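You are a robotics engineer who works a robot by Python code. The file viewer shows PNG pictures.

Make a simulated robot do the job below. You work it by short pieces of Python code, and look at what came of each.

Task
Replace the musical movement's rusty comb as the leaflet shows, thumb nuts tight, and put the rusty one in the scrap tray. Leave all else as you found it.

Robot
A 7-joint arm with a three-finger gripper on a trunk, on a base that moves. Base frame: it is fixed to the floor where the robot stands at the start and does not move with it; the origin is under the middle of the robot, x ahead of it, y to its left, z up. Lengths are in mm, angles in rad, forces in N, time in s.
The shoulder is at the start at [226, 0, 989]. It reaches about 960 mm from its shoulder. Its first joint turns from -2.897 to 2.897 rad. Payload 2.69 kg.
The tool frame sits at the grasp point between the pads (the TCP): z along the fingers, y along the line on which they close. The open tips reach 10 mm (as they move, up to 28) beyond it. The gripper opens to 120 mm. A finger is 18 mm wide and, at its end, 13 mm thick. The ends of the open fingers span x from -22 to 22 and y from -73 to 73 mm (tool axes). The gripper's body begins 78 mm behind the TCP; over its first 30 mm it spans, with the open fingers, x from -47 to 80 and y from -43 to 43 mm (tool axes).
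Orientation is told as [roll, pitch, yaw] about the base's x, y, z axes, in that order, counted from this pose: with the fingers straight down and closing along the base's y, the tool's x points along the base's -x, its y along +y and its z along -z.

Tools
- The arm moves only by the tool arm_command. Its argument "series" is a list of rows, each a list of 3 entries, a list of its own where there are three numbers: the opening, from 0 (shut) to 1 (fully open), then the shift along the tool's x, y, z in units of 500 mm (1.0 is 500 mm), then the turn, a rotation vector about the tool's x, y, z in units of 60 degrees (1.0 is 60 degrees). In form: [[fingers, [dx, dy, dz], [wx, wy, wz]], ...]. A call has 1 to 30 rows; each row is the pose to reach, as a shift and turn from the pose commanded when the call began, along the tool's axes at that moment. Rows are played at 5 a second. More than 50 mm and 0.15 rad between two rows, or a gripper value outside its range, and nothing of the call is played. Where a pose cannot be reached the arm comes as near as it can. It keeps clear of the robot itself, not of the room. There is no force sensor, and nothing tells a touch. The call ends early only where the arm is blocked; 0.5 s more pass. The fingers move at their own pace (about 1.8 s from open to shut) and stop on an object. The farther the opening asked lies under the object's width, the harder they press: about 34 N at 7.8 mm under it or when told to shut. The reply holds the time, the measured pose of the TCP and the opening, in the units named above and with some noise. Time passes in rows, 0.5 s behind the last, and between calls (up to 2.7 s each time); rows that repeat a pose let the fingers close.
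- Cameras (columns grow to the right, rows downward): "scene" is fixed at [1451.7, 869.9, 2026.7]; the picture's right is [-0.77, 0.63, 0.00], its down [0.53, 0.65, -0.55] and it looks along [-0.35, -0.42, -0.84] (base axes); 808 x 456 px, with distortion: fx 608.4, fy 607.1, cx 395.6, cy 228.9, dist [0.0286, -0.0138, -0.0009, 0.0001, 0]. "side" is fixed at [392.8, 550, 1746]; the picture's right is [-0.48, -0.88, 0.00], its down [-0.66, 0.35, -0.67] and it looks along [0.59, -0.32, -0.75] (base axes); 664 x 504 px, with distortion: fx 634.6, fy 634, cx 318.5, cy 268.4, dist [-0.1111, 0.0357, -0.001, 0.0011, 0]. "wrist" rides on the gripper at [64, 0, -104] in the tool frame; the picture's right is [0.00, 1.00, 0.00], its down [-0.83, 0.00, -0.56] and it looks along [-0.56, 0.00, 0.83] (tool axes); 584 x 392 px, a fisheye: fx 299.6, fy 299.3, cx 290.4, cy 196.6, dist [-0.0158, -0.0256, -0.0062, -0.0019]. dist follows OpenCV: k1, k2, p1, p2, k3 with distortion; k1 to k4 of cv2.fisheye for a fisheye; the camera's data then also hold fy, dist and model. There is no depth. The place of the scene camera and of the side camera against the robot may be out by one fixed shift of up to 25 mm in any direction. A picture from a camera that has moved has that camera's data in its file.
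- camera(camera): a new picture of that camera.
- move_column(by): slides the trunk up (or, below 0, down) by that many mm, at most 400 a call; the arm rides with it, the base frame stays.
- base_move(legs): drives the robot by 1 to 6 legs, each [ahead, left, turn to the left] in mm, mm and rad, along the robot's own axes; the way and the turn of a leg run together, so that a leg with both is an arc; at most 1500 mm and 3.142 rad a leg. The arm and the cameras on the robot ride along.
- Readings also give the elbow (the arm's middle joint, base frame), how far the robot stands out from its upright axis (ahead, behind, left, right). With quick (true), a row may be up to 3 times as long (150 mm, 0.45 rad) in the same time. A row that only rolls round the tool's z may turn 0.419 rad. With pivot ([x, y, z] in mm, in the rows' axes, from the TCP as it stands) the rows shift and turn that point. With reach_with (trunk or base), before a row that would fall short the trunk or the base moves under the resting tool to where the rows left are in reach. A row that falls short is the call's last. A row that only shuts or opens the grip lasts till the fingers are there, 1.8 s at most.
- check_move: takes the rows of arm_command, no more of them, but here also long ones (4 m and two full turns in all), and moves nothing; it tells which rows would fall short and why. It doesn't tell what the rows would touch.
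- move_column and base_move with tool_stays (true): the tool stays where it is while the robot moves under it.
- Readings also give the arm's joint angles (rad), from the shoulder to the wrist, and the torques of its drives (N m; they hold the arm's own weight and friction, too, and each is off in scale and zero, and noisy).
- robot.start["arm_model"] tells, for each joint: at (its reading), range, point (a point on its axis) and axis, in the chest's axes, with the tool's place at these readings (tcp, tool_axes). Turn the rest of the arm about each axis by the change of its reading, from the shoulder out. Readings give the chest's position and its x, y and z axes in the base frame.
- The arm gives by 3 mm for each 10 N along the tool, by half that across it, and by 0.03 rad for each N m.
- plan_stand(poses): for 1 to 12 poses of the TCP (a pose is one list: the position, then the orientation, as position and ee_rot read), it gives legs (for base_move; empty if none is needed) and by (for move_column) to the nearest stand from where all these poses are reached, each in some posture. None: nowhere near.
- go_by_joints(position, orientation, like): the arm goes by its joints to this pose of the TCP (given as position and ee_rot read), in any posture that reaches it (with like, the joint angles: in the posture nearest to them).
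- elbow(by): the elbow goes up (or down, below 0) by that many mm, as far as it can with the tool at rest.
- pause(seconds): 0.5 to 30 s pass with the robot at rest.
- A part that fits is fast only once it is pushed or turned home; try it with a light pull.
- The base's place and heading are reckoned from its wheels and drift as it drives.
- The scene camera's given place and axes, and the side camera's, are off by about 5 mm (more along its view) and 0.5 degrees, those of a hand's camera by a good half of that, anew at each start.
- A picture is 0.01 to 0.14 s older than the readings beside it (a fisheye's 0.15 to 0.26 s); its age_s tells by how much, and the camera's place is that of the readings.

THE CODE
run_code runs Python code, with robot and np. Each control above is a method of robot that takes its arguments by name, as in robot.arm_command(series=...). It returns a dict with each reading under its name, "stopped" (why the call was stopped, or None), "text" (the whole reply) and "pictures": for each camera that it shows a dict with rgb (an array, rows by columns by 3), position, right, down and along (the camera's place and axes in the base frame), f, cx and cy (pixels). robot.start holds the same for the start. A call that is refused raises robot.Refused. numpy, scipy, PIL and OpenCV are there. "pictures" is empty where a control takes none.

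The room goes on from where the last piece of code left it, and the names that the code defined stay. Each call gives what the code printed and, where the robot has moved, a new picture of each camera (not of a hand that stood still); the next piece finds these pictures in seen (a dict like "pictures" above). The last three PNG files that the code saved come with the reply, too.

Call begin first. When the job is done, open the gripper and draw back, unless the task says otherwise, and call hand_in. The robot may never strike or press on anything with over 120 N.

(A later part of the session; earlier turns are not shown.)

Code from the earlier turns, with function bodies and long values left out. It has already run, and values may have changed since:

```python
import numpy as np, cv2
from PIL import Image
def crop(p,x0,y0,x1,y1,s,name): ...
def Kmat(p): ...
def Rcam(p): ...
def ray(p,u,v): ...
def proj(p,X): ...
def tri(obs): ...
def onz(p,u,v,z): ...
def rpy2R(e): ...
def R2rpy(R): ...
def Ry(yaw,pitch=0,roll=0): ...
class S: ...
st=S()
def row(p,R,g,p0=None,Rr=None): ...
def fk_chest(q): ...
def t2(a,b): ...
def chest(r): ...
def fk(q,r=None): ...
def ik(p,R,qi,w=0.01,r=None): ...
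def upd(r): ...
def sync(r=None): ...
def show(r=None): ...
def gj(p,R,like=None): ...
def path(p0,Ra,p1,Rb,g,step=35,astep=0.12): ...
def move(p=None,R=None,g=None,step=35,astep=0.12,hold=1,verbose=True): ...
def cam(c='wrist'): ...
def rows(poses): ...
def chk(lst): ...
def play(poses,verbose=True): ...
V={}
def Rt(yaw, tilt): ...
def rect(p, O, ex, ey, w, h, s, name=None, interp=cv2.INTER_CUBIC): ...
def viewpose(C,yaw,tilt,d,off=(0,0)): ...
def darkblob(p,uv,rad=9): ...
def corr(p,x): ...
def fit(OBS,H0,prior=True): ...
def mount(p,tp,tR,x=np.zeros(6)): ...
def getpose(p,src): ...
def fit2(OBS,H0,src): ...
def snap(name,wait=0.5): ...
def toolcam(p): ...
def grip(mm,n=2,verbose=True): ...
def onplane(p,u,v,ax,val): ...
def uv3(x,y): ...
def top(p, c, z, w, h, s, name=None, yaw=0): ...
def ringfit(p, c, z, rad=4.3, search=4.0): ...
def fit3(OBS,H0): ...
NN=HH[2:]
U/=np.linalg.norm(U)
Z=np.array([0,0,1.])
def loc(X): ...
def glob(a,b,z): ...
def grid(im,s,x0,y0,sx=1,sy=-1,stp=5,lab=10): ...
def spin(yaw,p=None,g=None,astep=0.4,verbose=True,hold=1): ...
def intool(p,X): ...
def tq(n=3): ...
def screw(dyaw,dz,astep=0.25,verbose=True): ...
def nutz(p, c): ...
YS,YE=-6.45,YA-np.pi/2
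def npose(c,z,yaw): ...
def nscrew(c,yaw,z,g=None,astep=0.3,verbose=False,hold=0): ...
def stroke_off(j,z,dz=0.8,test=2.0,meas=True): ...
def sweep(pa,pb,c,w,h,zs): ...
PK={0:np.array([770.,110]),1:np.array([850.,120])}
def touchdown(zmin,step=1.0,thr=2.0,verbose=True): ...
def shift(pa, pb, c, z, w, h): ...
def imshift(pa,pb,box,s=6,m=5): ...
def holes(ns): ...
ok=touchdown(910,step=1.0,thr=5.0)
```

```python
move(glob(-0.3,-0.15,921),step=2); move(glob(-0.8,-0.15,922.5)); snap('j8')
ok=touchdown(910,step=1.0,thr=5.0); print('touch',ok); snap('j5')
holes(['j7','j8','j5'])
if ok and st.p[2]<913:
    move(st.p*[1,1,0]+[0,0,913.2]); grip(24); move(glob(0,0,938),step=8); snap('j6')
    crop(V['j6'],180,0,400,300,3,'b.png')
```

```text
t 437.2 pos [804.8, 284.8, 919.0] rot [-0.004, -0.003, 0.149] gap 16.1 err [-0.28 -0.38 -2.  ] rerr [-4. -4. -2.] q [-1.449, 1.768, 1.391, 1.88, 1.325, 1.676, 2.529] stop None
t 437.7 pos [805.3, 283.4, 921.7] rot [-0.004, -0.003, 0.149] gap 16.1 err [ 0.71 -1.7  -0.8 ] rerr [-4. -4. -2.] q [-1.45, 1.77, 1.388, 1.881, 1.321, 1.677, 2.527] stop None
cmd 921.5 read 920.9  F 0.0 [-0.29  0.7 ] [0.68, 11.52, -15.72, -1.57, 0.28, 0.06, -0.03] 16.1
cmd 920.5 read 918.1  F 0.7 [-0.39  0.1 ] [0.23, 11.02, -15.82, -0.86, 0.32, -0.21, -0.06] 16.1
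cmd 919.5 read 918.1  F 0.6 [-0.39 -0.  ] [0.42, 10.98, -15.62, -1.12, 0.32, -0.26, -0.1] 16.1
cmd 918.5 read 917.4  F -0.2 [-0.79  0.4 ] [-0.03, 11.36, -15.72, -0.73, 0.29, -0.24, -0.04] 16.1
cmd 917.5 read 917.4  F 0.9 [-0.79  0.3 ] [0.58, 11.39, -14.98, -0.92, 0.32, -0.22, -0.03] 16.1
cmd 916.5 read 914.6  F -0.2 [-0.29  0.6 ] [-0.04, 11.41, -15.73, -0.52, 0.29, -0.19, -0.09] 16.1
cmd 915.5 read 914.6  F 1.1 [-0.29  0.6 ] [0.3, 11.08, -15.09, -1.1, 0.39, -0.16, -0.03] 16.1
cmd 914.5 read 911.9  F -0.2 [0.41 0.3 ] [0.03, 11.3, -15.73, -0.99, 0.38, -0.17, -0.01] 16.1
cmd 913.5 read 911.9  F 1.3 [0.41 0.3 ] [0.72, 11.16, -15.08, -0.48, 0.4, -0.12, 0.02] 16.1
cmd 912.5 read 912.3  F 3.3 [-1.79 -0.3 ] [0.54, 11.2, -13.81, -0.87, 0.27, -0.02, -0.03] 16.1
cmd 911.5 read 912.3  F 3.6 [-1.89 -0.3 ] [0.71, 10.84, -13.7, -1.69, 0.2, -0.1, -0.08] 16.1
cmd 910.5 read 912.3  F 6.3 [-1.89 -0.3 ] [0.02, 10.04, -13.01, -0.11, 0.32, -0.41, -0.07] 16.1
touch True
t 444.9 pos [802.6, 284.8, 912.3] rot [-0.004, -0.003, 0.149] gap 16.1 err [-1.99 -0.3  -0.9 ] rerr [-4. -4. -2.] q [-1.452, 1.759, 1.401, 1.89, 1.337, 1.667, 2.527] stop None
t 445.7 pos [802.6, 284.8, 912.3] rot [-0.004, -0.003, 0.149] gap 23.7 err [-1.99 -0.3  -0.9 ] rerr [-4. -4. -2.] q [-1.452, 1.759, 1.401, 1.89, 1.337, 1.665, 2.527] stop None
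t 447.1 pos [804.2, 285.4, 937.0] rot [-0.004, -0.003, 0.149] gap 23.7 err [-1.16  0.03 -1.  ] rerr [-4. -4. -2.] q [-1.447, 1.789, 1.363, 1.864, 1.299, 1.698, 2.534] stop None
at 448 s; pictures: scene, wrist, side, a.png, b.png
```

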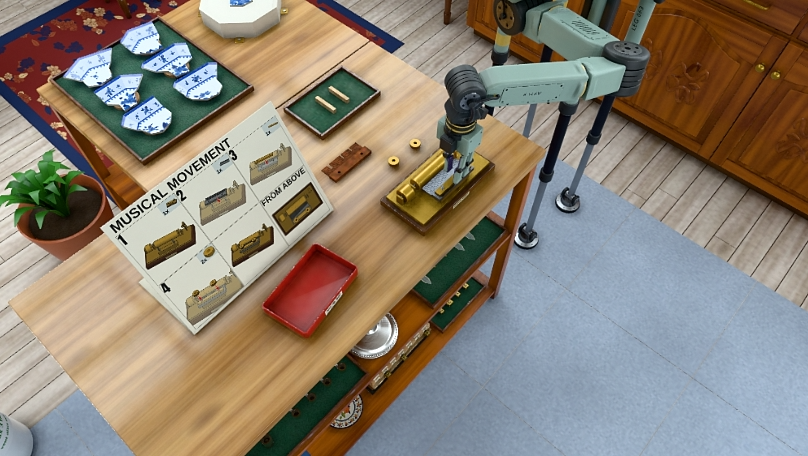

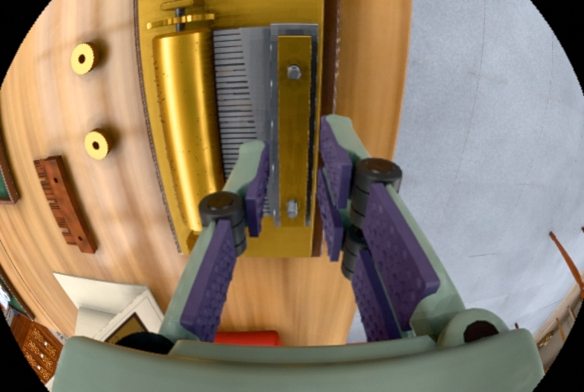

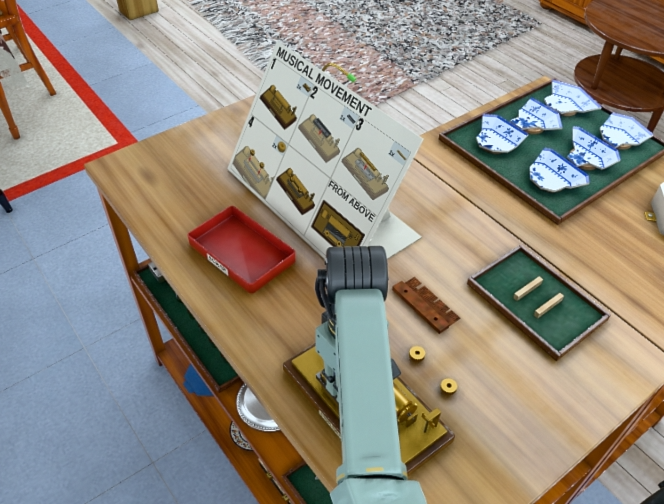

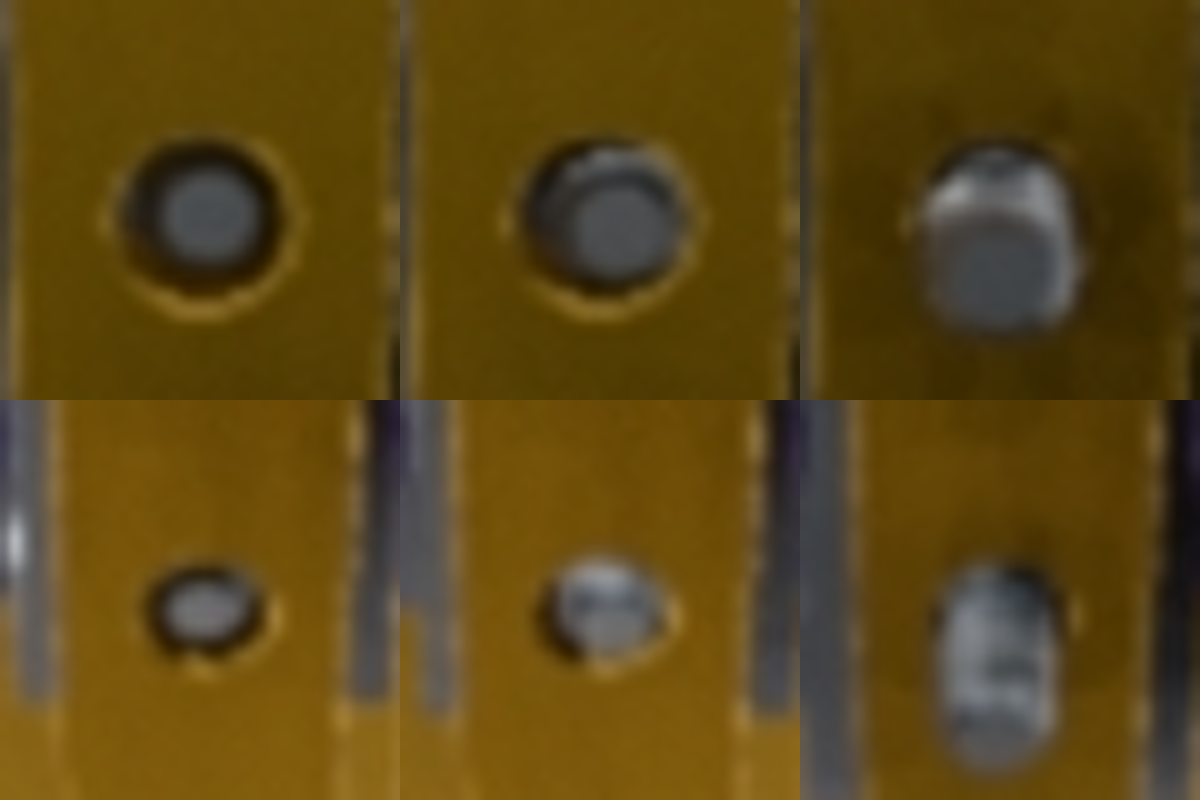

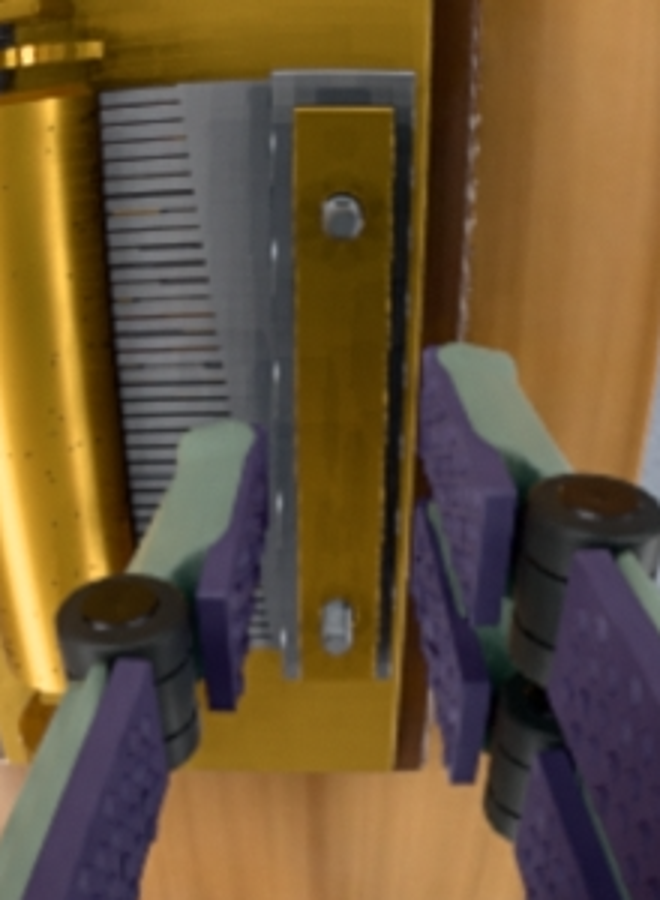

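```python
def pick_nut(j):
    move(st.p*[1,1,0]+[0,0,985]); grip(42,1,False); spin(YE)
    move([*PK[j],985]); move([*PK[j],880],step=25); p=snap('p1')
    X,_=ringfit(p,np.r_[PK[j],835.3],835.3); print('nut at',X)
    move(npose(X,858,YE)[0],step=10); move(npose(X,852,YE)[0],step=3); p=snap('p2'); print(intool(p,ringfit(p,X,835.3)[0]))
    grip(15,2); move(st.p+[0,0,6],step=3); move(st.p+[0,0,24],step=12); p=snap('p3'); print('in hand',nutz(p,np.r_[st.p[:2],st.p[2]-16.6])[1])
    move([*PK[j],985],step=25); move(npose(NN[j],985,YE)[0],step=25); move(npose(NN[j],950,YE)[0],step=12); snap('p4')
    move(npose(NN[j],936,YE)[0],step=5)
pick_nut(0)
ok=touchdown(923,step=1.0,thr=3.5); print('touch',ok); snap('p5')
ims=[cv2.resize(V[n]['rgb'][100:230,220:490],None,fx=3,fy=3,interpolation=cv2.INTER_CUBIC) for n in ['p3','p4','p5']]
Image.fromarray(np.vstack(ims)).save('a.png')
```

```text
t 448.6 pos [803.5, 285.3, 984.1] rot [-0.004, -0.003, 0.149] gap 23.7 err [-1.86 -0.07 -0.9 ] rerr [-4. -4. -2.] q [-1.435, 1.845, 1.292, 1.805, 1.232, 1.765, 2.55] stop None
t 452.4 pos [805.8, 285.4, 983.1] rot [0.002, -0.002, -1.42] gap 41.6 err [ 0.44  0.03 -1.9 ] rerr [-2. -2.  0.] q [-1.463, 1.957, 1.37, 1.803, 1.148, 1.662, -2.121] stop None
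t 454.1 pos [770.6, 110.8, 983.7] rot [0.003, 0.001, -1.423] gap 41.6 err [ 0.6  0.8 -1.3] rerr [ 1. -3. -3.] q [-1.274, 2.0, 1.264, 2.086, 1.052, 1.604, -2.608] stop None
t 455.5 pos [769.5, 109.9, 880.1] rot [0.0, -0.003, -1.422] gap 41.6 err [-0.5 -0.1  0.1] rerr [-3. -0. -2.] q [-1.251, 1.894, 1.482, 2.204, 1.257, 1.447, -2.667] stop None
nut at [771.81 111.19 835.3 ]
t 457.0 pos [771.8, 111.7, 857.2] rot [0.002, -0.003, -1.422] gap 41.6 err [ 0.58  0.6  -0.8 ] rerr [-3. -2. -2.] q [-1.244, 1.873, 1.536, 2.215, 1.307, 1.415, -2.674] stop None
t 457.6 pos [769.4, 110.7, 850.8] rot [0.002, -0.003, -1.422] gap 41.6 err [-1.82 -0.4  -1.2 ] rerr [-3. -2. -2.] q [-1.241, 1.868, 1.552, 2.218, 1.321, 1.407, -2.677] stop None
[-1.43  0.45 16.7 ]
t 459.7 pos [769.4, 110.7, 850.9] rot [0.002, -0.003, -1.422] gap 25.5 err [-1.82 -0.4  -1.1 ] rerr [-3. -2. -2.] q [-1.241, 1.868, 1.552, 2.218, 1.321, 1.407, -2.677] stop None
t 460.5 pos [770.2, 110.4, 856.7] rot [0.002, -0.003, -1.422] gap 25.5 err [-1.02 -0.7  -1.3 ] rerr [-3. -2. -2.] q [-1.244, 1.874, 1.538, 2.215, 1.309, 1.414, -2.674] stop None
t 461.3 pos [770.6, 111.1, 881.1] rot [0.002, -0.005, -1.422] gap 25.5 err [-0.62  0.   -0.9 ] rerr [-5. -3. -2.] q [-1.255, 1.901, 1.482, 2.199, 1.251, 1.445, -2.658] stop None
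in hand [ 0.03  0.5  13.74]
t 463.3 pos [769.4, 109.2, 983.0] rot [0.002, -0.003, -1.422] gap 25.5 err [-0.6 -0.8 -2. ] rerr [-3. -2. -2.] q [-1.278, 1.991, 1.262, 2.091, 1.058, 1.606, -2.608] stop None
t 465.4 pos [765.3, 279.5, 984.6] rot [0.002, -0.003, -1.422] gap 25.5 err [-0.04  0.21 -0.4 ] rerr [-3. -2. -2.] q [-1.553, 1.888, 1.271, 1.934, 1.162, 1.721, -2.18] stop None
t 466.4 pos [765.0, 279.8, 948.2] rot [0.002, -0.005, -1.422] gap 25.5 err [-0.34  0.51 -1.8 ] rerr [-5. -3. -2.] q [-1.555, 1.838, 1.326, 1.977, 1.225, 1.677, -2.194] stop None
t 467.9 pos [766.5, 278.7, 934.8] rot [0.002, -0.003, -1.422] gap 25.5 err [ 1.16 -0.59 -1.2 ] rerr [-3. -2. -2.] q [-1.557, 1.826, 1.349, 1.993, 1.246, 1.658, -2.199] stop None
cmd 935.0 read 933.3  F 0.0 [0.26 0.81] [0.48, 10.21, -14.95, -1.44, 0.43, -0.23, -0.09] 25.5
cmd 934.0 read 932.2  F -0.2 [0.36 0.31] [0.15, 10.37, -14.8, -1.9, 0.34, -0.25, -0.02] 25.5
cmd 933.0 read 932.2  F 0.2 [0.36 0.21] [-0.03, 11.01, -14.39, -1.49, 0.31, -0.22, -0.03] 25.5
cmd 932.0 read 930.8  F 2.6 [-0.44 -1.29] [0.55, 10.08, -13.57, -1.75, 0.25, -0.33, -0.13] 25.5
cmd 931.0 read 930.7  F 1.0 [-0.64  1.41] [0.56, 9.9, -14.51, -1.76, 0.1, -0.26, -0.06] 25.5
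cmd 930.0 read 927.9  F 0.0 [-0.74  0.51] [0.14, 10.29, -14.71, -1.89, 0.24, -0.3, -0.1] 25.5
cmd 929.0 read 927.9  F 3.7 [0.86 0.61] [0.84, 10.08, -13.48, -0.11, -0.45, -0.03, -0.01] 25.5
touch True
at 472 s; pictures: scene, wrist, side, a.png
```

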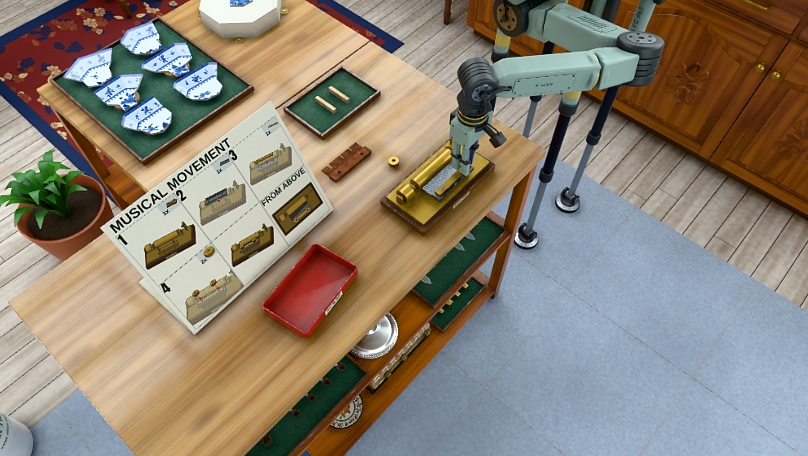

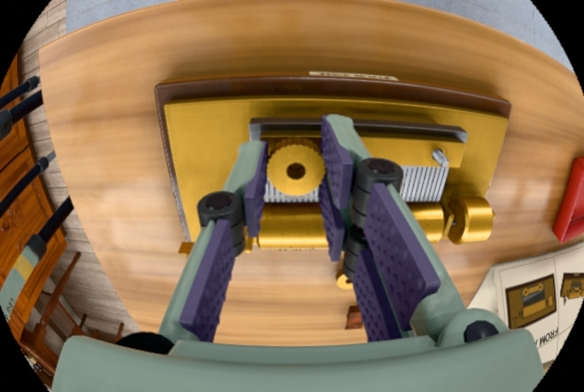

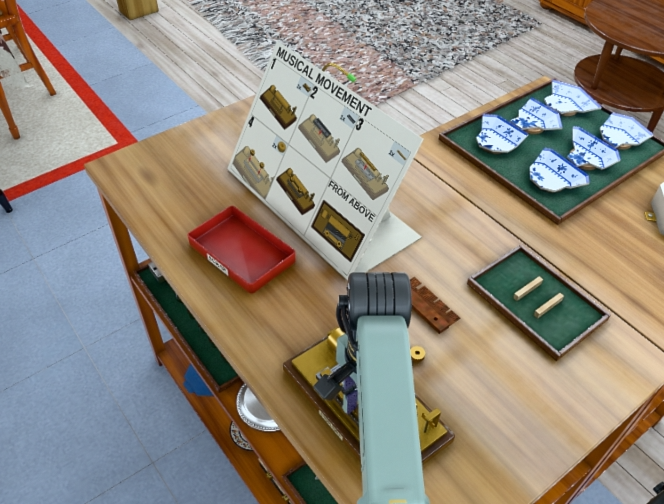

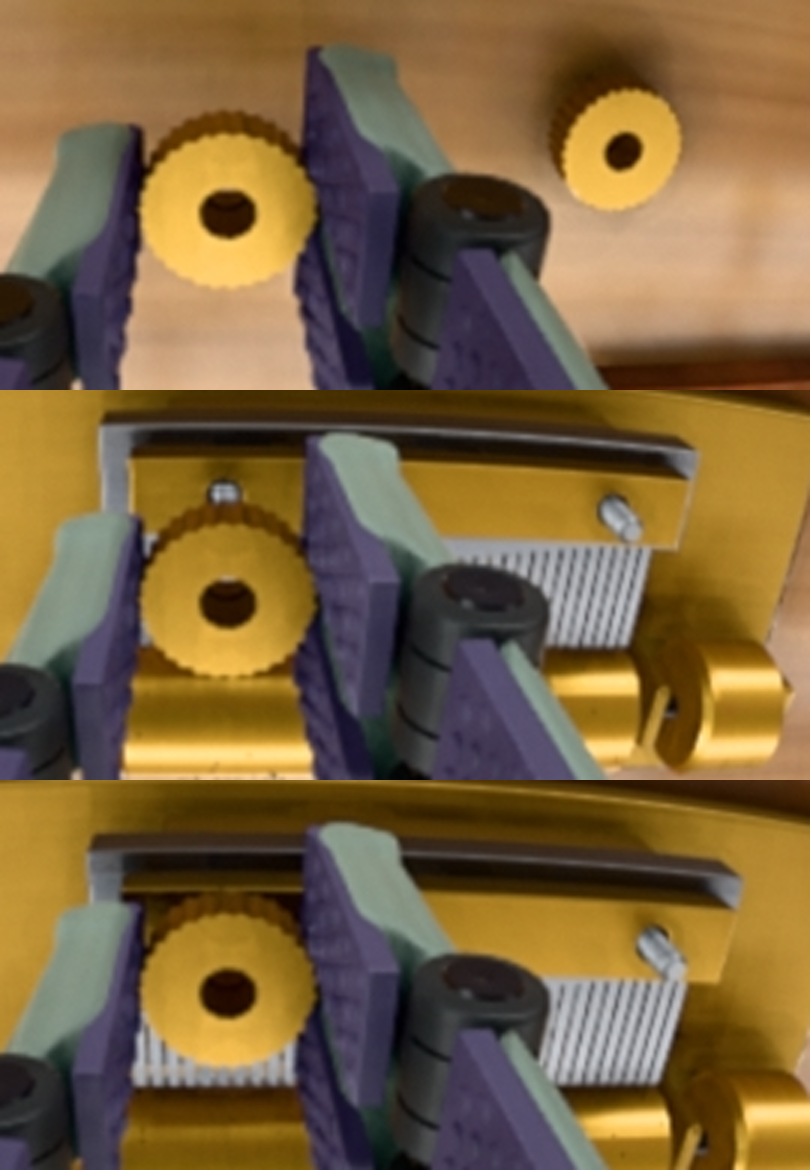

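```python
st.ecc=np.array([-1.2,0.55,0])
def npose(c,z,yaw):
    R=Ry(yaw); return np.r_[c[:2],z]-R@st.ecc,R
move(npose(NN[0],932,YE)[0],step=2); print(st.last['joint torques'])
ok=touchdown(923,step=0.8,thr=4.0); print('touch',ok); snap('p6')
print(nutz(V['p6'],np.r_[st.p[:2],st.p[2]-16.6])[1])
```

```text
t 472.3 pos [765.5, 279.4, 931.6] rot [0.002, -0.002, -1.422] gap 25.5 err [ 0.29 -1.09 -0.4 ] rerr [-2. -2. -2.] q [-1.557, 1.82, 1.358, 1.998, 1.253, 1.653, -2.199] stop None
[0.69, 10.92, -15.08, -2.23, 0.14, -0.09, -0.03]
cmd 931.2 read 930.3  F 0.0 [-1.21 -0.29] [0.16, 10.66, -14.88, -1.27, 0.35, -0.33, -0.11] 25.5
cmd 930.4 read 930.3  F -0.1 [-1.21 -0.39] [0.44, 10.77, -14.66, -1.9, 0.3, -0.13, -0.05] 25.5
cmd 929.6 read 928.7  F 1.3 [0.39 0.21] [0.57, 10.68, -13.91, -2.18, 0.24, -0.01, -0.06] 25.5
cmd 928.8 read 925.9  F -0.5 [ 0.29 -0.79] [-0.23, 10.5, -15.03, -1.82, 0.24, -0.11, -0.1] 25.5
cmd 928.0 read 925.9  F 0.1 [ 0.29 -0.79] [-0.42, 10.82, -14.67, -1.48, 0.04, -0.01, -0.07] 25.5
cmd 927.2 read 927.2  F 2.0 [0.19 0.11] [0.46, 10.24, -13.98, -1.55, 0.0, 0.08, -0.06] 25.5
cmd 926.4 read 927.1  F 2.0 [0.19 0.11] [-0.09, 10.56, -13.83, -1.36, 0.0, 0.35, -0.02] 25.5
cmd 925.6 read 927.1  F 8.5 [0.09 0.11] [-1.24, 9.39, -11.4, -0.58, 0.31, 0.75, -0.05] 25.5
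touch True
[ 0.03  0.58 14.39]
at 476 s; pictures: scene, wrist, side
```

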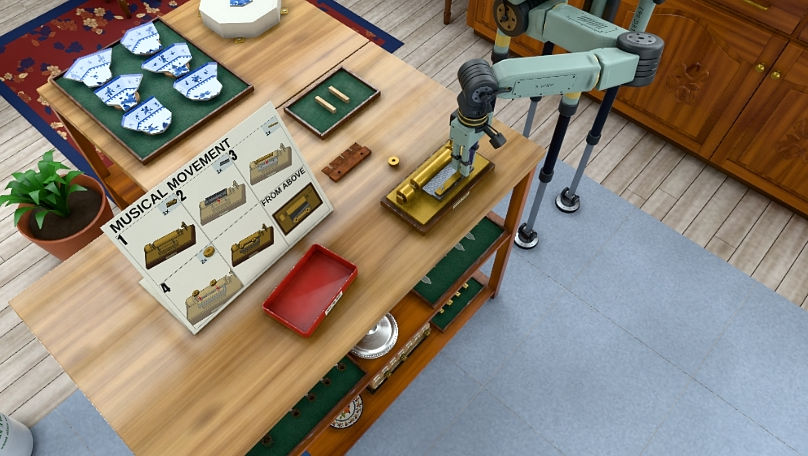

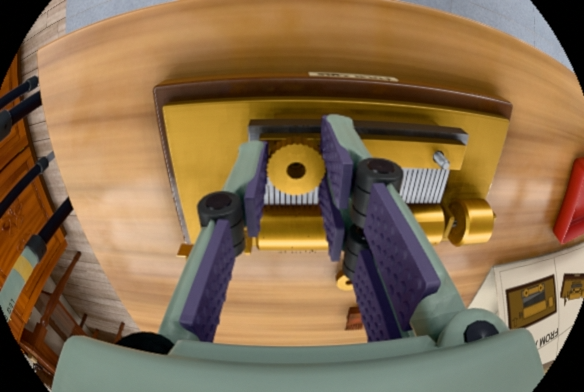

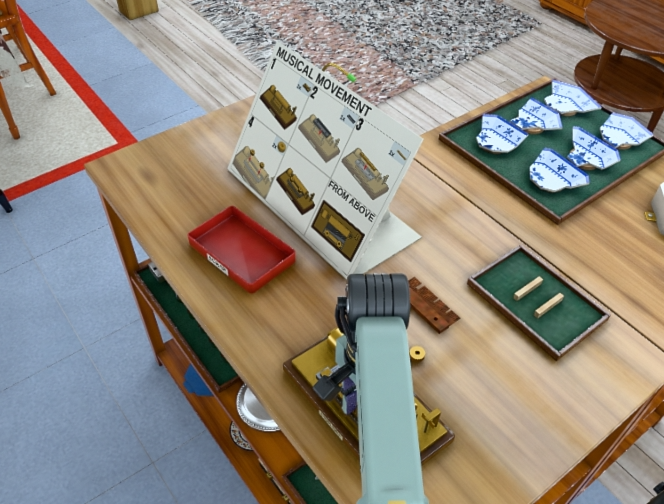

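```python
def pulltest(d=2.5):
    z=st.p[2]; upd(robot.pause(seconds=.5)); a=snap('t1',0); z1=st.mp[2]; T1=st.last['joint torques']
    move(st.p+[0,0,d],verbose=False); b=snap('t2'); T2=st.last['joint torques']; z2=st.mp[2]
    print('pull',d,'read rise %.1f'%(z2-z1),T1,T2); move(st.p-[0,0,d],verbose=False); return z2-z1,T2[2]
c=NN[0]
nscrew(c,YE,926.2)
for k in range(1,5):
    r=nscrew(c,YE+(YS-YE)*k/4,926.2-0.2*k,astep=0.2); print(r['position'],r['joint torques'],r['finger_gap'])
pulltest(3.5)
```

```text
[767.0, 280.4, 924.9] [-0.15, 10.09, -13.34, -0.44, 0.18, 0.14, 0.04] 25.5
[766.8, 278.0, 925.5] [-0.07, 9.97, -12.99, 0.02, -0.52, 0.33, -0.03] 25.5
[767.2, 277.9, 925.6] [-0.65, 10.01, -13.18, 0.97, -0.47, 1.1, -0.03] 25.5
[765.8, 278.6, 924.9] [-0.69, 10.31, -12.46, -0.21, 0.3, 1.2, -0.08] 25.5
pull 3.5 read rise 0.0 [-1.14, 10.13, -12.45, 0.11, 0.12, 0.96, 0.0] [-0.93, 11.45, -15.66, -0.46, 0.09, 1.23, -0.07]
at 486 s; pictures: scene, wrist, side
```

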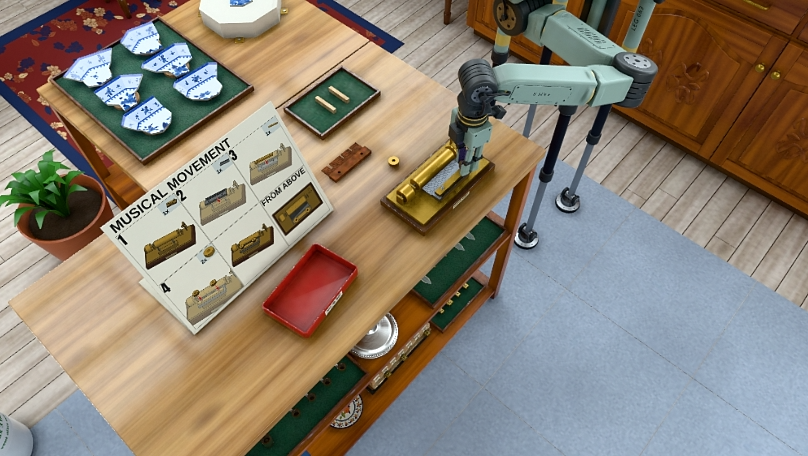

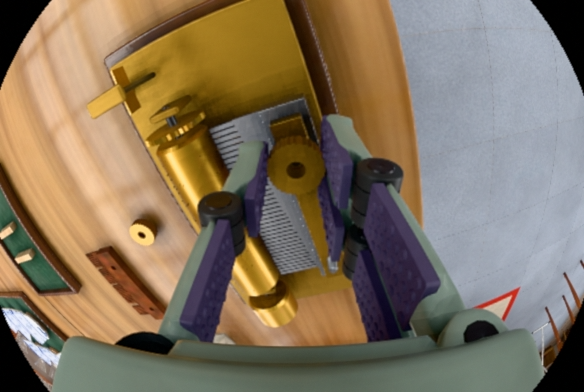

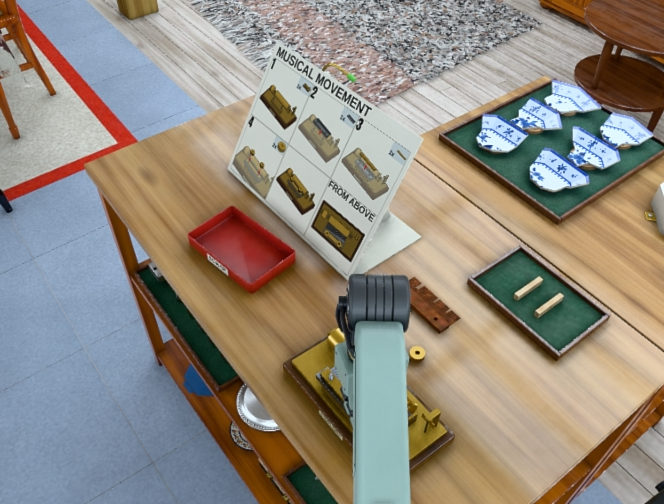

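```python
def stroke_on(j,z,dz=0.8,parts=2):
    c=NN[j]
    grip(40,1,False); st.ecc=np.array([0,0.6,0]); nscrew(c,YE,z,astep=0.4); p=snap('s3'); print('nut top',nutz(p,np.r_[c[:2],z-16.6])[0])
    grip(15,2,False)
    for k in range(1,parts+1):
        r=nscrew(c,YE+(YS-YE)*k/parts,z-dz*k/parts,astep=0.25); print('  ',r['position'],r['joint torques'],r['finger_gap'])
        if r['joint torques'][6]>0.2: print('rising torque'); return True
    return False
move(st.p+[0,0,1.2],verbose=False)
for k in range(1,4):
    if stroke_on(0,927.5-0.8*k): break
```

```text
nut top [766.46 279.5  910.44]
   [765.4, 278.7, 924.0] [0.25, 10.7, -14.76, -1.58, 0.07, 0.15, 0.03] 25.4
   [765.6, 278.1, 925.0] [-0.61, 10.53, -13.63, 0.08, -0.27, 1.15, -0.02] 25.4
nut top [766.65 279.54 909.01]
   [766.5, 278.5, 921.7] [0.11, 11.67, -17.46, -1.82, 0.16, -0.11, -0.06] 25.5
   [765.7, 278.6, 924.2] [0.08, 12.2, -17.31, -2.14, 0.78, 0.07, -0.08] 25.5
nut top [766.24 279.45 908.51]
   [767.4, 280.3, 923.0] [0.17, 10.64, -14.61, -1.61, 0.25, 0.21, -0.01] 25.3
   [766.6, 278.4, 922.8] [-1.17, 10.54, -14.57, -0.99, 0.5, 1.02, -0.04] 25.3
at 521 s; pictures: scene, wrist, side
```

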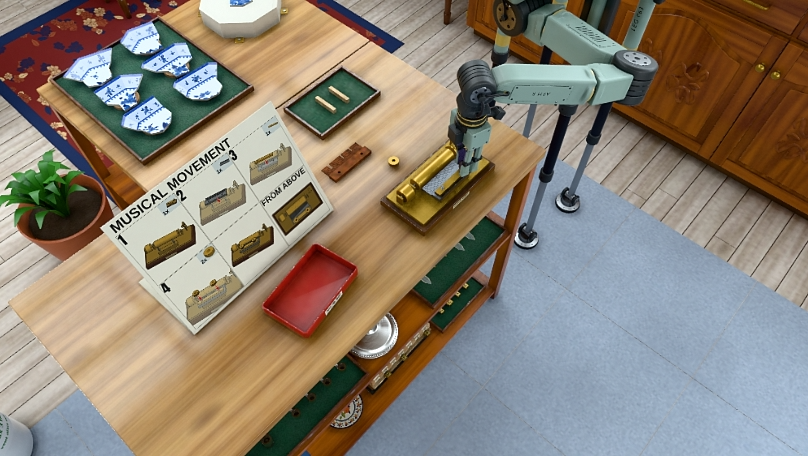

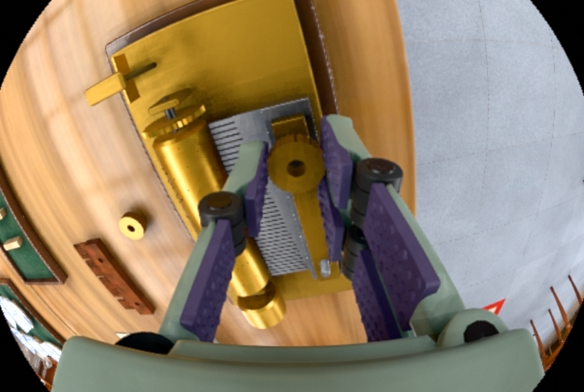

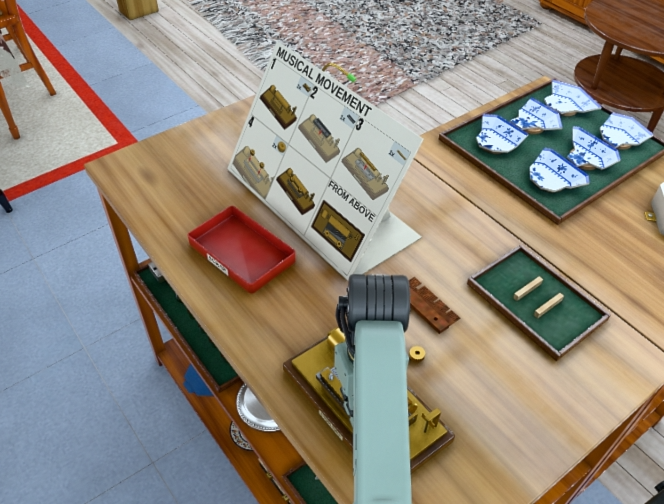

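```python
def snug(j,z,step=0.15,thr=0.15,regrip=True,dz=0.8):
    c=NN[j]
    if regrip:
        grip(40,1,False); st.ecc=np.array([0,0.6,0]); nscrew(c,YE,z,astep=0.4); p=snap('s3'); print('nut top',nutz(p,np.r_[c[:2],z-16.6])[0]); grip(15,2,False)
    out=[]
    while st.yaw-step>=YS-1e-6:
        y=st.yaw-step; r=nscrew(c,y,max(923.5,z-(YE-y)/(2*np.pi)),astep=0.1); t=r['joint torques'][6]; out.append((round(YE-y,2),t))
        if t>thr: print(out); print(r['joint torques'],r['finger_gap']); return True
    print(out); return False
ok=snug(0,924.3); print(ok)
```

```text
nut top [766.23 279.45 906.74]
[(np.float64(0.15), -0.03), (np.float64(0.3), -0.04), (np.float64(0.45), 0.01), (np.float64(0.6), -0.01), (np.float64(0.75), -0.05), (np.float64(0.9), 0.01), (np.float64(1.05), -0.1), (np.float64(1.2), -0.01), (np.float64(1.35), 0.02), (np.float64(1.5), -0.05), (np.float64(1.65), -0.03), (np.float64(1.8), 0.01), (np.float64(1.95), 0.0), (np.float64(2.1), -0.03), (np.float64(2.25), 0.04), (np.float64(2.4), -0.07), (np.float64(2.55), -0.07), (np.float64(2.7), -0.02), (np.float64(2.85), -0.01), (np.float64(3.0), 0.05), (np.float64(3.15), 0.05), (np.float64(3.3), -0.06), (np.float64(3.45), -0.01), (np.float64(3.6), -0.05), (np.float64(3.75), 0.05), (np.float64(3.9), 0.01), (np.float64(4.05), -0.06), (np.float64(4.2), -0.04), (np.float64(4.35), 0.01), (np.float64(4.5), 0.04), (np.float64(4.65), 0.0), (np.float64(4.8), 0.06), (np.float64(4.95), 0.03)]
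False
at 552 s; pictures: scene, wrist, side
```

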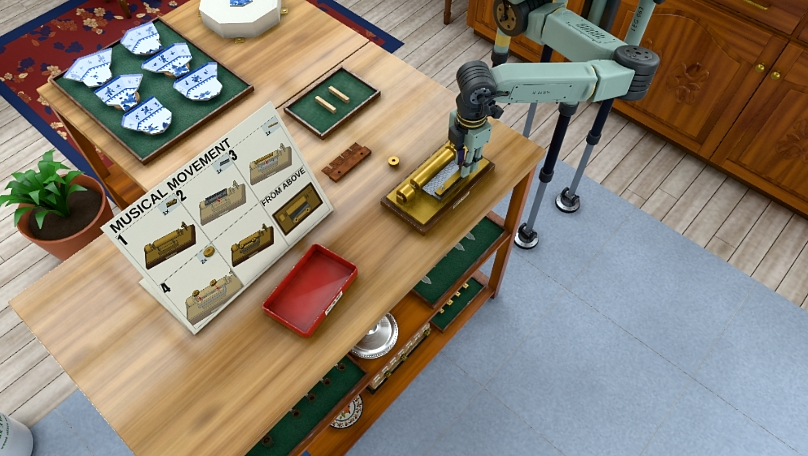

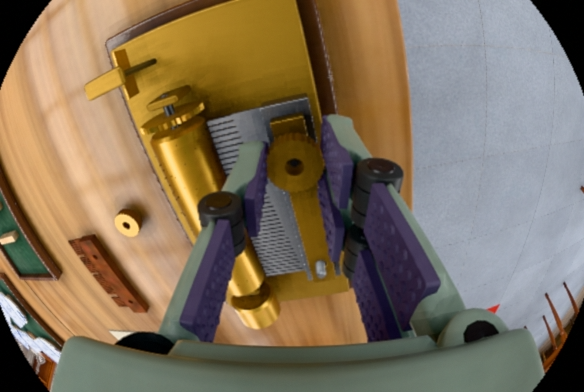

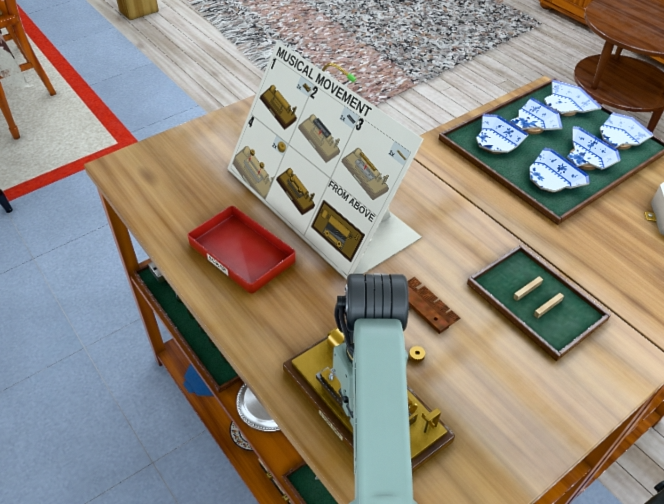

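```python
ok=snug(0,923.5,step=0.08,thr=0.2); print(ok)
```

```text
nut top [765.93 279.38 906.3 ]
[(np.float64(0.08), 0.0), (np.float64(0.16), 0.05), (np.float64(0.24), 0.06), (np.float64(0.32), 0.04), (np.float64(0.4), 0.01), (np.float64(0.48), 0.06), (np.float64(0.56), 0.09), (np.float64(0.64), 0.03), (np.float64(0.72), 0.08), (np.float64(0.8), 0.15), (np.float64(0.88), 0.06), (np.float64(0.96), 0.09), (np.float64(1.04), 0.12), (np.float64(1.12), 0.15), (np.float64(1.2), 0.11), (np.float64(1.28), 0.03), (np.float64(1.36), 0.1), (np.float64(1.44), 0.16), (np.float64(1.52), 0.12), (np.float64(1.6), 0.12), (np.float64(1.68), 0.12), (np.float64(1.76), 0.17), (np.float64(1.84), 0.08), (np.float64(1.92), 0.18), (np.float64(2.0), 0.15), (np.float64(2.08), 0.23)]
[-1.12, 11.13, -14.89, 0.21, -0.09, 2.26, 0.23] 25.4
True
at 572 s; pictures: scene, wrist, side
```

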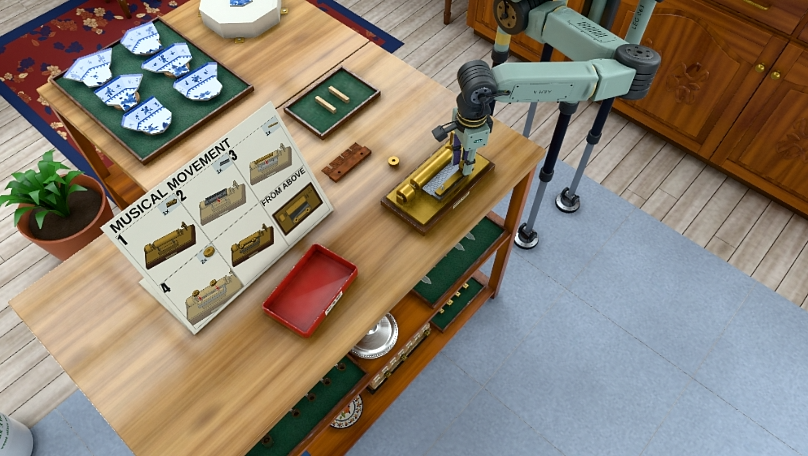

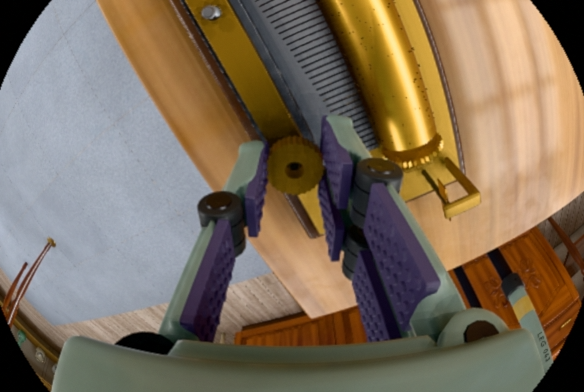

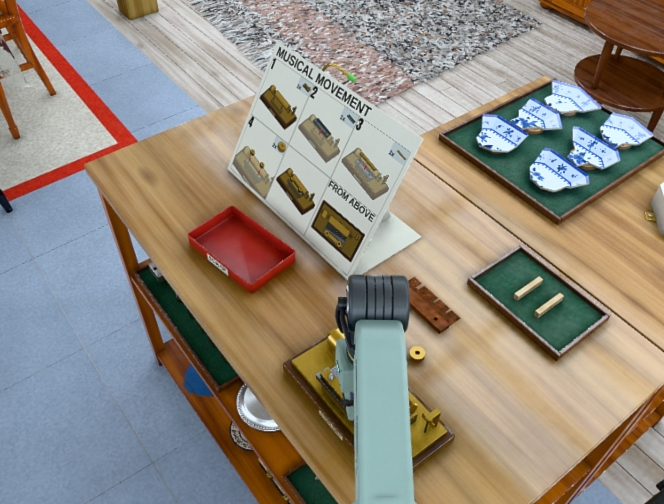

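```python
def tight_probe(j,n,step=0.06,thr=0.45):
    c=NN[j]; grip(40,1,False); t0=tq(4); print('free',t0)
    grip(15,2,False); print('gripped',tq(2)); out=[]
    for k in range(n):
        r=nscrew(c,st.yaw-step,923.5,astep=0.03); t=tq(2); out.append(round(float(t[6]-t0[6]),2))
        if t[6]-t0[6]>thr: break
    print(out,t,st.yaw); show()
    return out
snap('q0')
tight_probe(0,8); snap('q1')
ims=[cv2.resize(V[n]['rgb'][120:210,250:340],None,fx=6,fy=6,interpolation=cv2.INTER_CUBIC) for n in ['q0','q1']]
Image.fromarray(np.hstack(ims)).save('a.png')
```

```text
free [  0.26  10.82 -14.92  -0.97   0.2   -0.12  -0.03]
gripped [  0.51  10.59 -14.47  -0.46   0.11  -0.3   -0.05]
[0.09, 0.1, 0.09, 0.13, 0.16, 0.11, 0.09, 0.15] [  1.16  10.39 -14.35   0.46  -0.94   0.28   0.12] -3.9801035798605535
t 592.4 pos [766.1, 280.6, 921.8] rot [-0.004, 0.004, 2.308] gap 25.1 err [-0.28  0.82 -1.7 ] rerr [-0. -6.  5.] q [-1.543, 1.742, 1.342, 2.012, 1.321, 1.693, 0.33] stop None
at 593 s; pictures: scene, wrist, side, a.png
```

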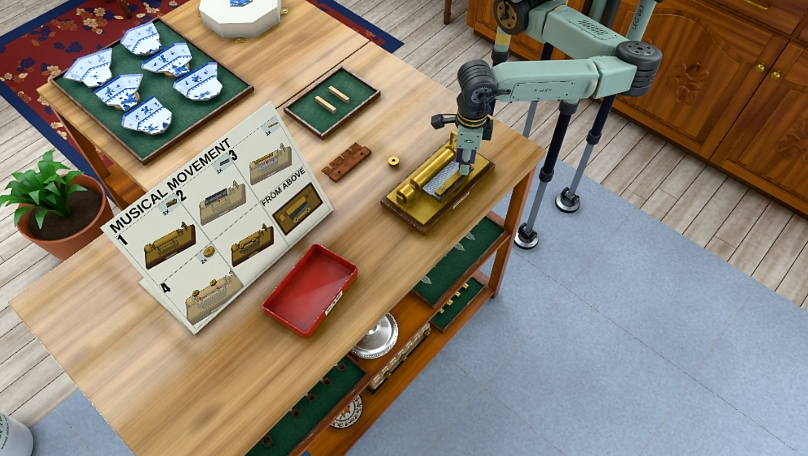

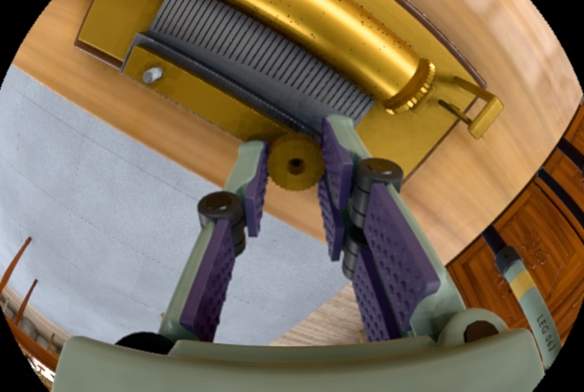

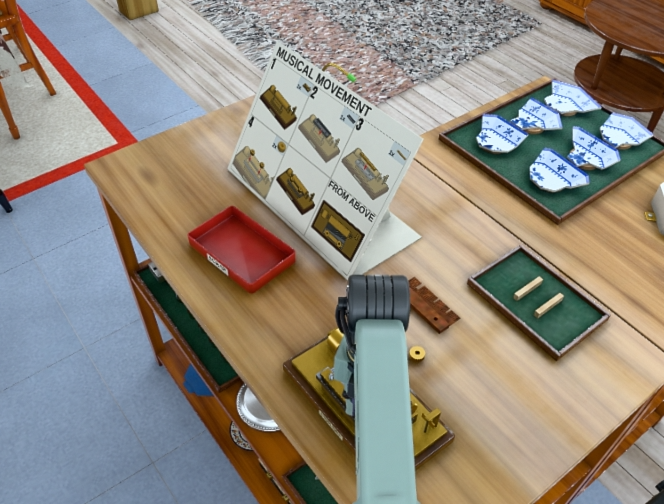

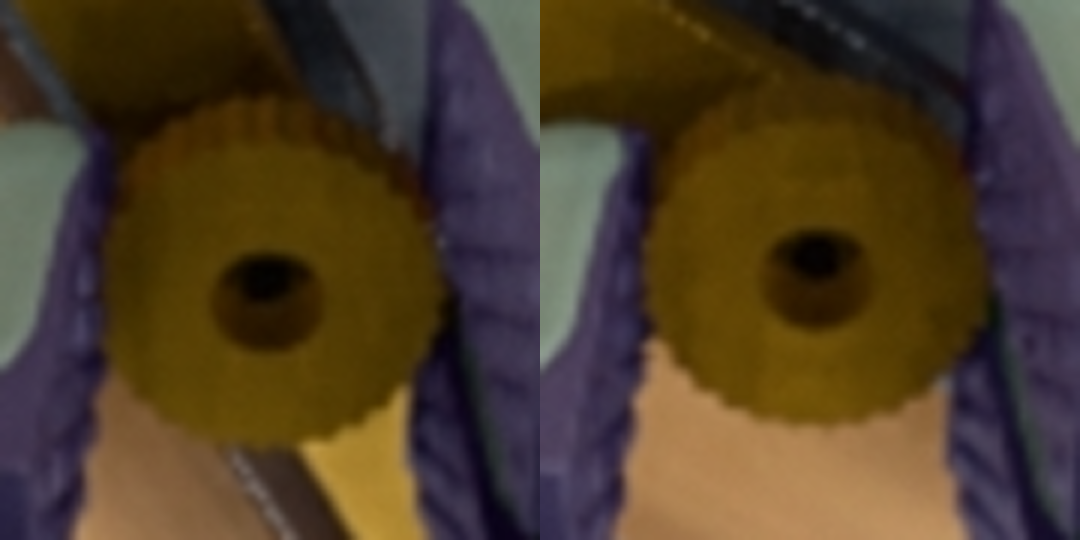

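```python
def knurl(p,c,N=None):
    X,_=ringfit(p,c,c[2]); th=np.arange(720)*2*np.pi/720; rr=np.arange(12.4,14.2,0.2)
    P_=X+rr[:,None,None]*np.stack([np.cos(th),np.sin(th),0*th],1)[None]
    uv=proj(p,P_.reshape(-1,3)).reshape(len(rr),720,2).astype(np.float32)
    g=cv2.remap(p['rgb'].astype(np.float32),uv[...,0],uv[...,1],cv2.INTER_CUBIC); g=(g[...,0]-g[...,2]).mean(0)
    # use the far rim only (away from the camera)
    d=X[:2]-p['position'][:2]; a0=np.arctan2(d[1],d[0]); da=(th-a0+np.pi)%(2*np.pi)-np.pi
    w=np.clip(1-(da/1.1)**2,0,1)
    from scipy.ndimage import gaussian_filter1d as gf
    g=g-gf(g,14,mode='wrap')
    F=lambda n:(g*w*np.exp(-1j*n*th)).sum()/w.sum()
    if N is None: return [(n,round(abs(F(n)),1)) for n in range(24,40)]
    return (-np.angle(F(N))/N), abs(F(N))
print(knurl(V['n8'],NN[0])); print(knurl(V['f8'],NN[1]))
c=NN[0]
grip(40,1,False); nscrew(c,YE+0.2,923.5,astep=0.4); p=snap('u0'); t0=tq(3); print(t0)
grip(15,2,False); US=[snap('u1')]; TS=[tq(2)]
for k in range(10):
    nscrew(c,st.yaw-0.04,923.5,astep=0.02); US.append(snap('u2')); TS.append(tq(2))
for N in (30,32): print(N,[ (round(knurl(p,c,N)[0],3),round(knurl(p,c,N)[1],1)) for p in US])
print(np.array(TS)[:,4:]); print([intool(p,ringfit(p,c,c[2])[0])[:2] for p in US])
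ims=[top(p,c,907,34,34,8) for p in US[:10]]
Image.fromarray(np.vstack([np.hstack(ims[:5]),np.hstack(ims[5:])])).save('a.png')
```

```text
[(24, np.float64(0.3)), (25, np.float64(0.3)), (26, np.float64(0.3)), (27, np.float64(0.6)), (28, np.float64(1.2)), (29, np.float64(1.8)), (30, np.float64(2.0)), (31, np.float64(1.9)), (32, np.float64(1.3)), (33, np.float64(0.6)), (34, np.float64(0.2)), (35, np.float64(0.3)), (36, np.float64(0.3)), (37, np.float64(0.2)), (38, np.float64(0.1)), (39, np.float64(0.1))]
[(24, np.float64(0.2)), (25, np.float64(0.1)), (26, np.float64(0.0)), (27, np.float64(0.2)), (28, np.float64(0.4)), (29, np.float64(0.5)), (30, np.float64(0.6)), (31, np.float64(0.5)), (32, np.float64(0.5)), (33, np.float64(0.4)), (34, np.float64(0.2)), (35, np.float64(0.1)), (36, np.float64(0.1)), (37, np.float64(0.0)), (38, np.float64(0.0)), (39, np.float64(0.0))]
[  0.11  10.38 -14.45  -2.33   0.25  -0.12  -0.02]
30 [(np.float64(0.072), np.float64(3.7)), (np.float64(0.078), np.float64(3.8)), (np.float64(0.084), np.float64(1.4)), (np.float64(0.025), np.float64(3.2)), (np.float64(0.016), np.float64(4.7)), (np.float64(-0.029), np.float64(2.1)), (np.float64(-0.077), np.float64(4.1)), (np.float64(-0.093), np.float64(4.9)), (np.float64(0.059), np.float64(1.8)), (np.float64(0.028), np.float64(5.0)), (np.float64(0.002), np.float64(4.8))]
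32 [(np.float64(-0.014), np.float64(2.1)), (np.float64(-0.007), np.float64(2.3)), (np.float64(-0.005), np.float64(1.1)), (np.float64(-0.059), np.float64(1.9)), (np.float64(-0.071), np.float64(3.2)), (np.float64(0.077), np.float64(1.6)), (np.float64(0.033), np.float64(2.5)), (np.float64(0.02), np.float64(3.0)), (np.float64(-0.041), np.float64(1.2)), (np.float64(-0.068), np.float64(3.2)), (np.float64(0.098), np.float64(3.0))]
[[-0.73  0.7  -0.07]
 [-1.03  0.37 -0.01]
 [-1.25  0.34  0.09]
 [-1.17  0.26  0.01]
 [-1.03  0.28  0.01]
 [-1.31  0.52  0.07]
 [-1.32  0.58  0.04]
 [-1.44  0.42  0.1 ]
 [-1.3   0.33  0.01]
 [-1.35  0.27  0.09]
 [-1.98  0.55  0.04]]
[array([0.09, 0.17]), array([-0.44,  0.13]), array([-0.7 ,  0.08]), array([-0.93, -0.07]), array([-0.96, -0.03]), array([-0.98,  0.01]), array([-0.99, -0.08]), array([-1.02, -0.04]), array([-1.04,  0.01]), array([-1.07, -0.08]), array([-0.97, -0.04])]
at 623 s; pictures: scene, wrist, side, a.png
```

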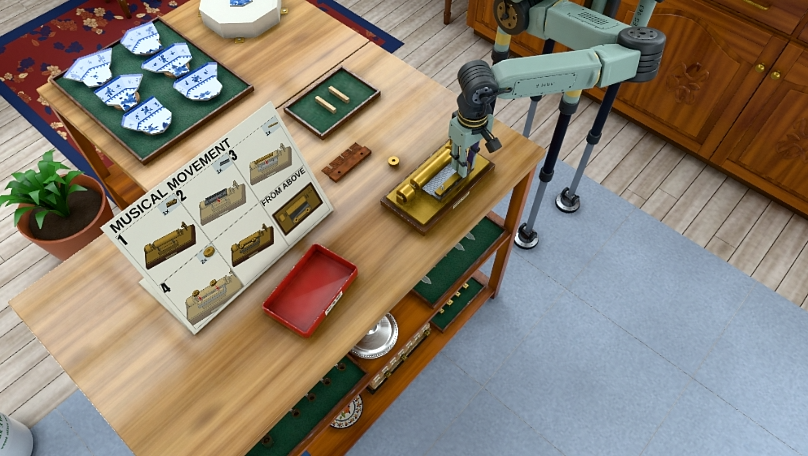

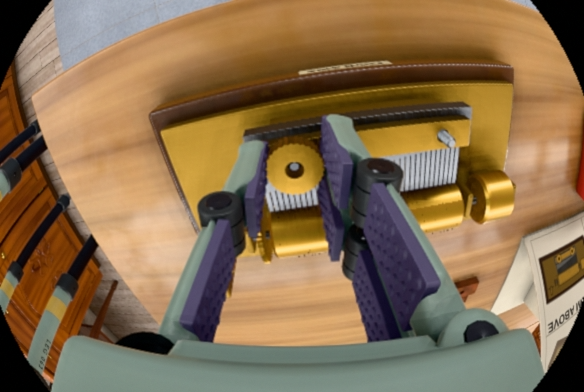

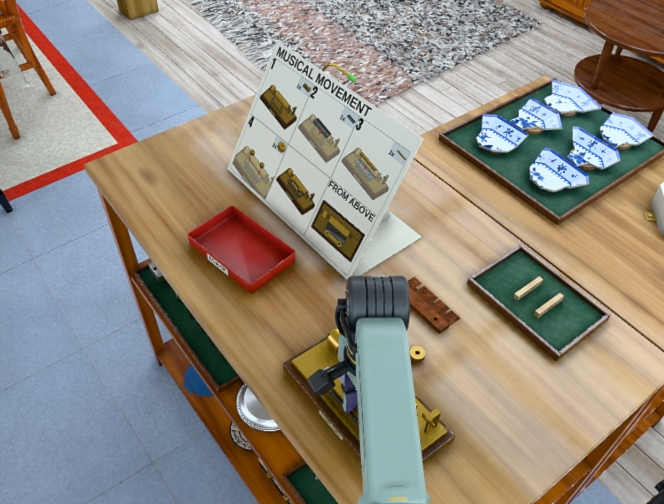

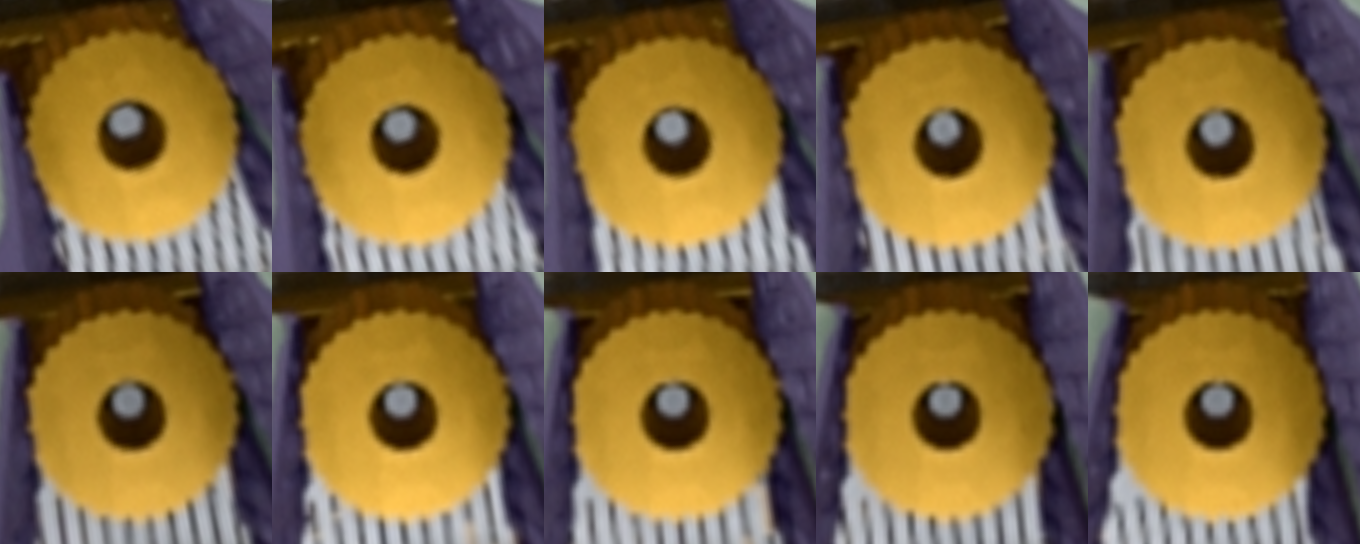

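```python
def lowview(name):
    grip(42,1,False); spin(YE,verbose=False); move(st.p*[1,1,0]+[0,0,985],step=20,verbose=False); grip(120,1,False)
    move([795,330,985],Ry(YE),verbose=False); move([795,345,950],Rt(YE,0.85),verbose=False); move([798,325,925],verbose=False); p=snap(name)
    move([795,345,960],verbose=False); move([790,320,1000],Ry(YE),verbose=False); st.yaw=YE
    return p
lowview('f11')
ims=[grid(rect(V[n],glob(-70,0,915),U,-Z,140,45,10),10,-70,915) for n in ['f10','f11']]
Image.fromarray(np.vstack(ims)).save('a.png')
```

```text
at 635 s; pictures: scene, wrist, side, a.png
```

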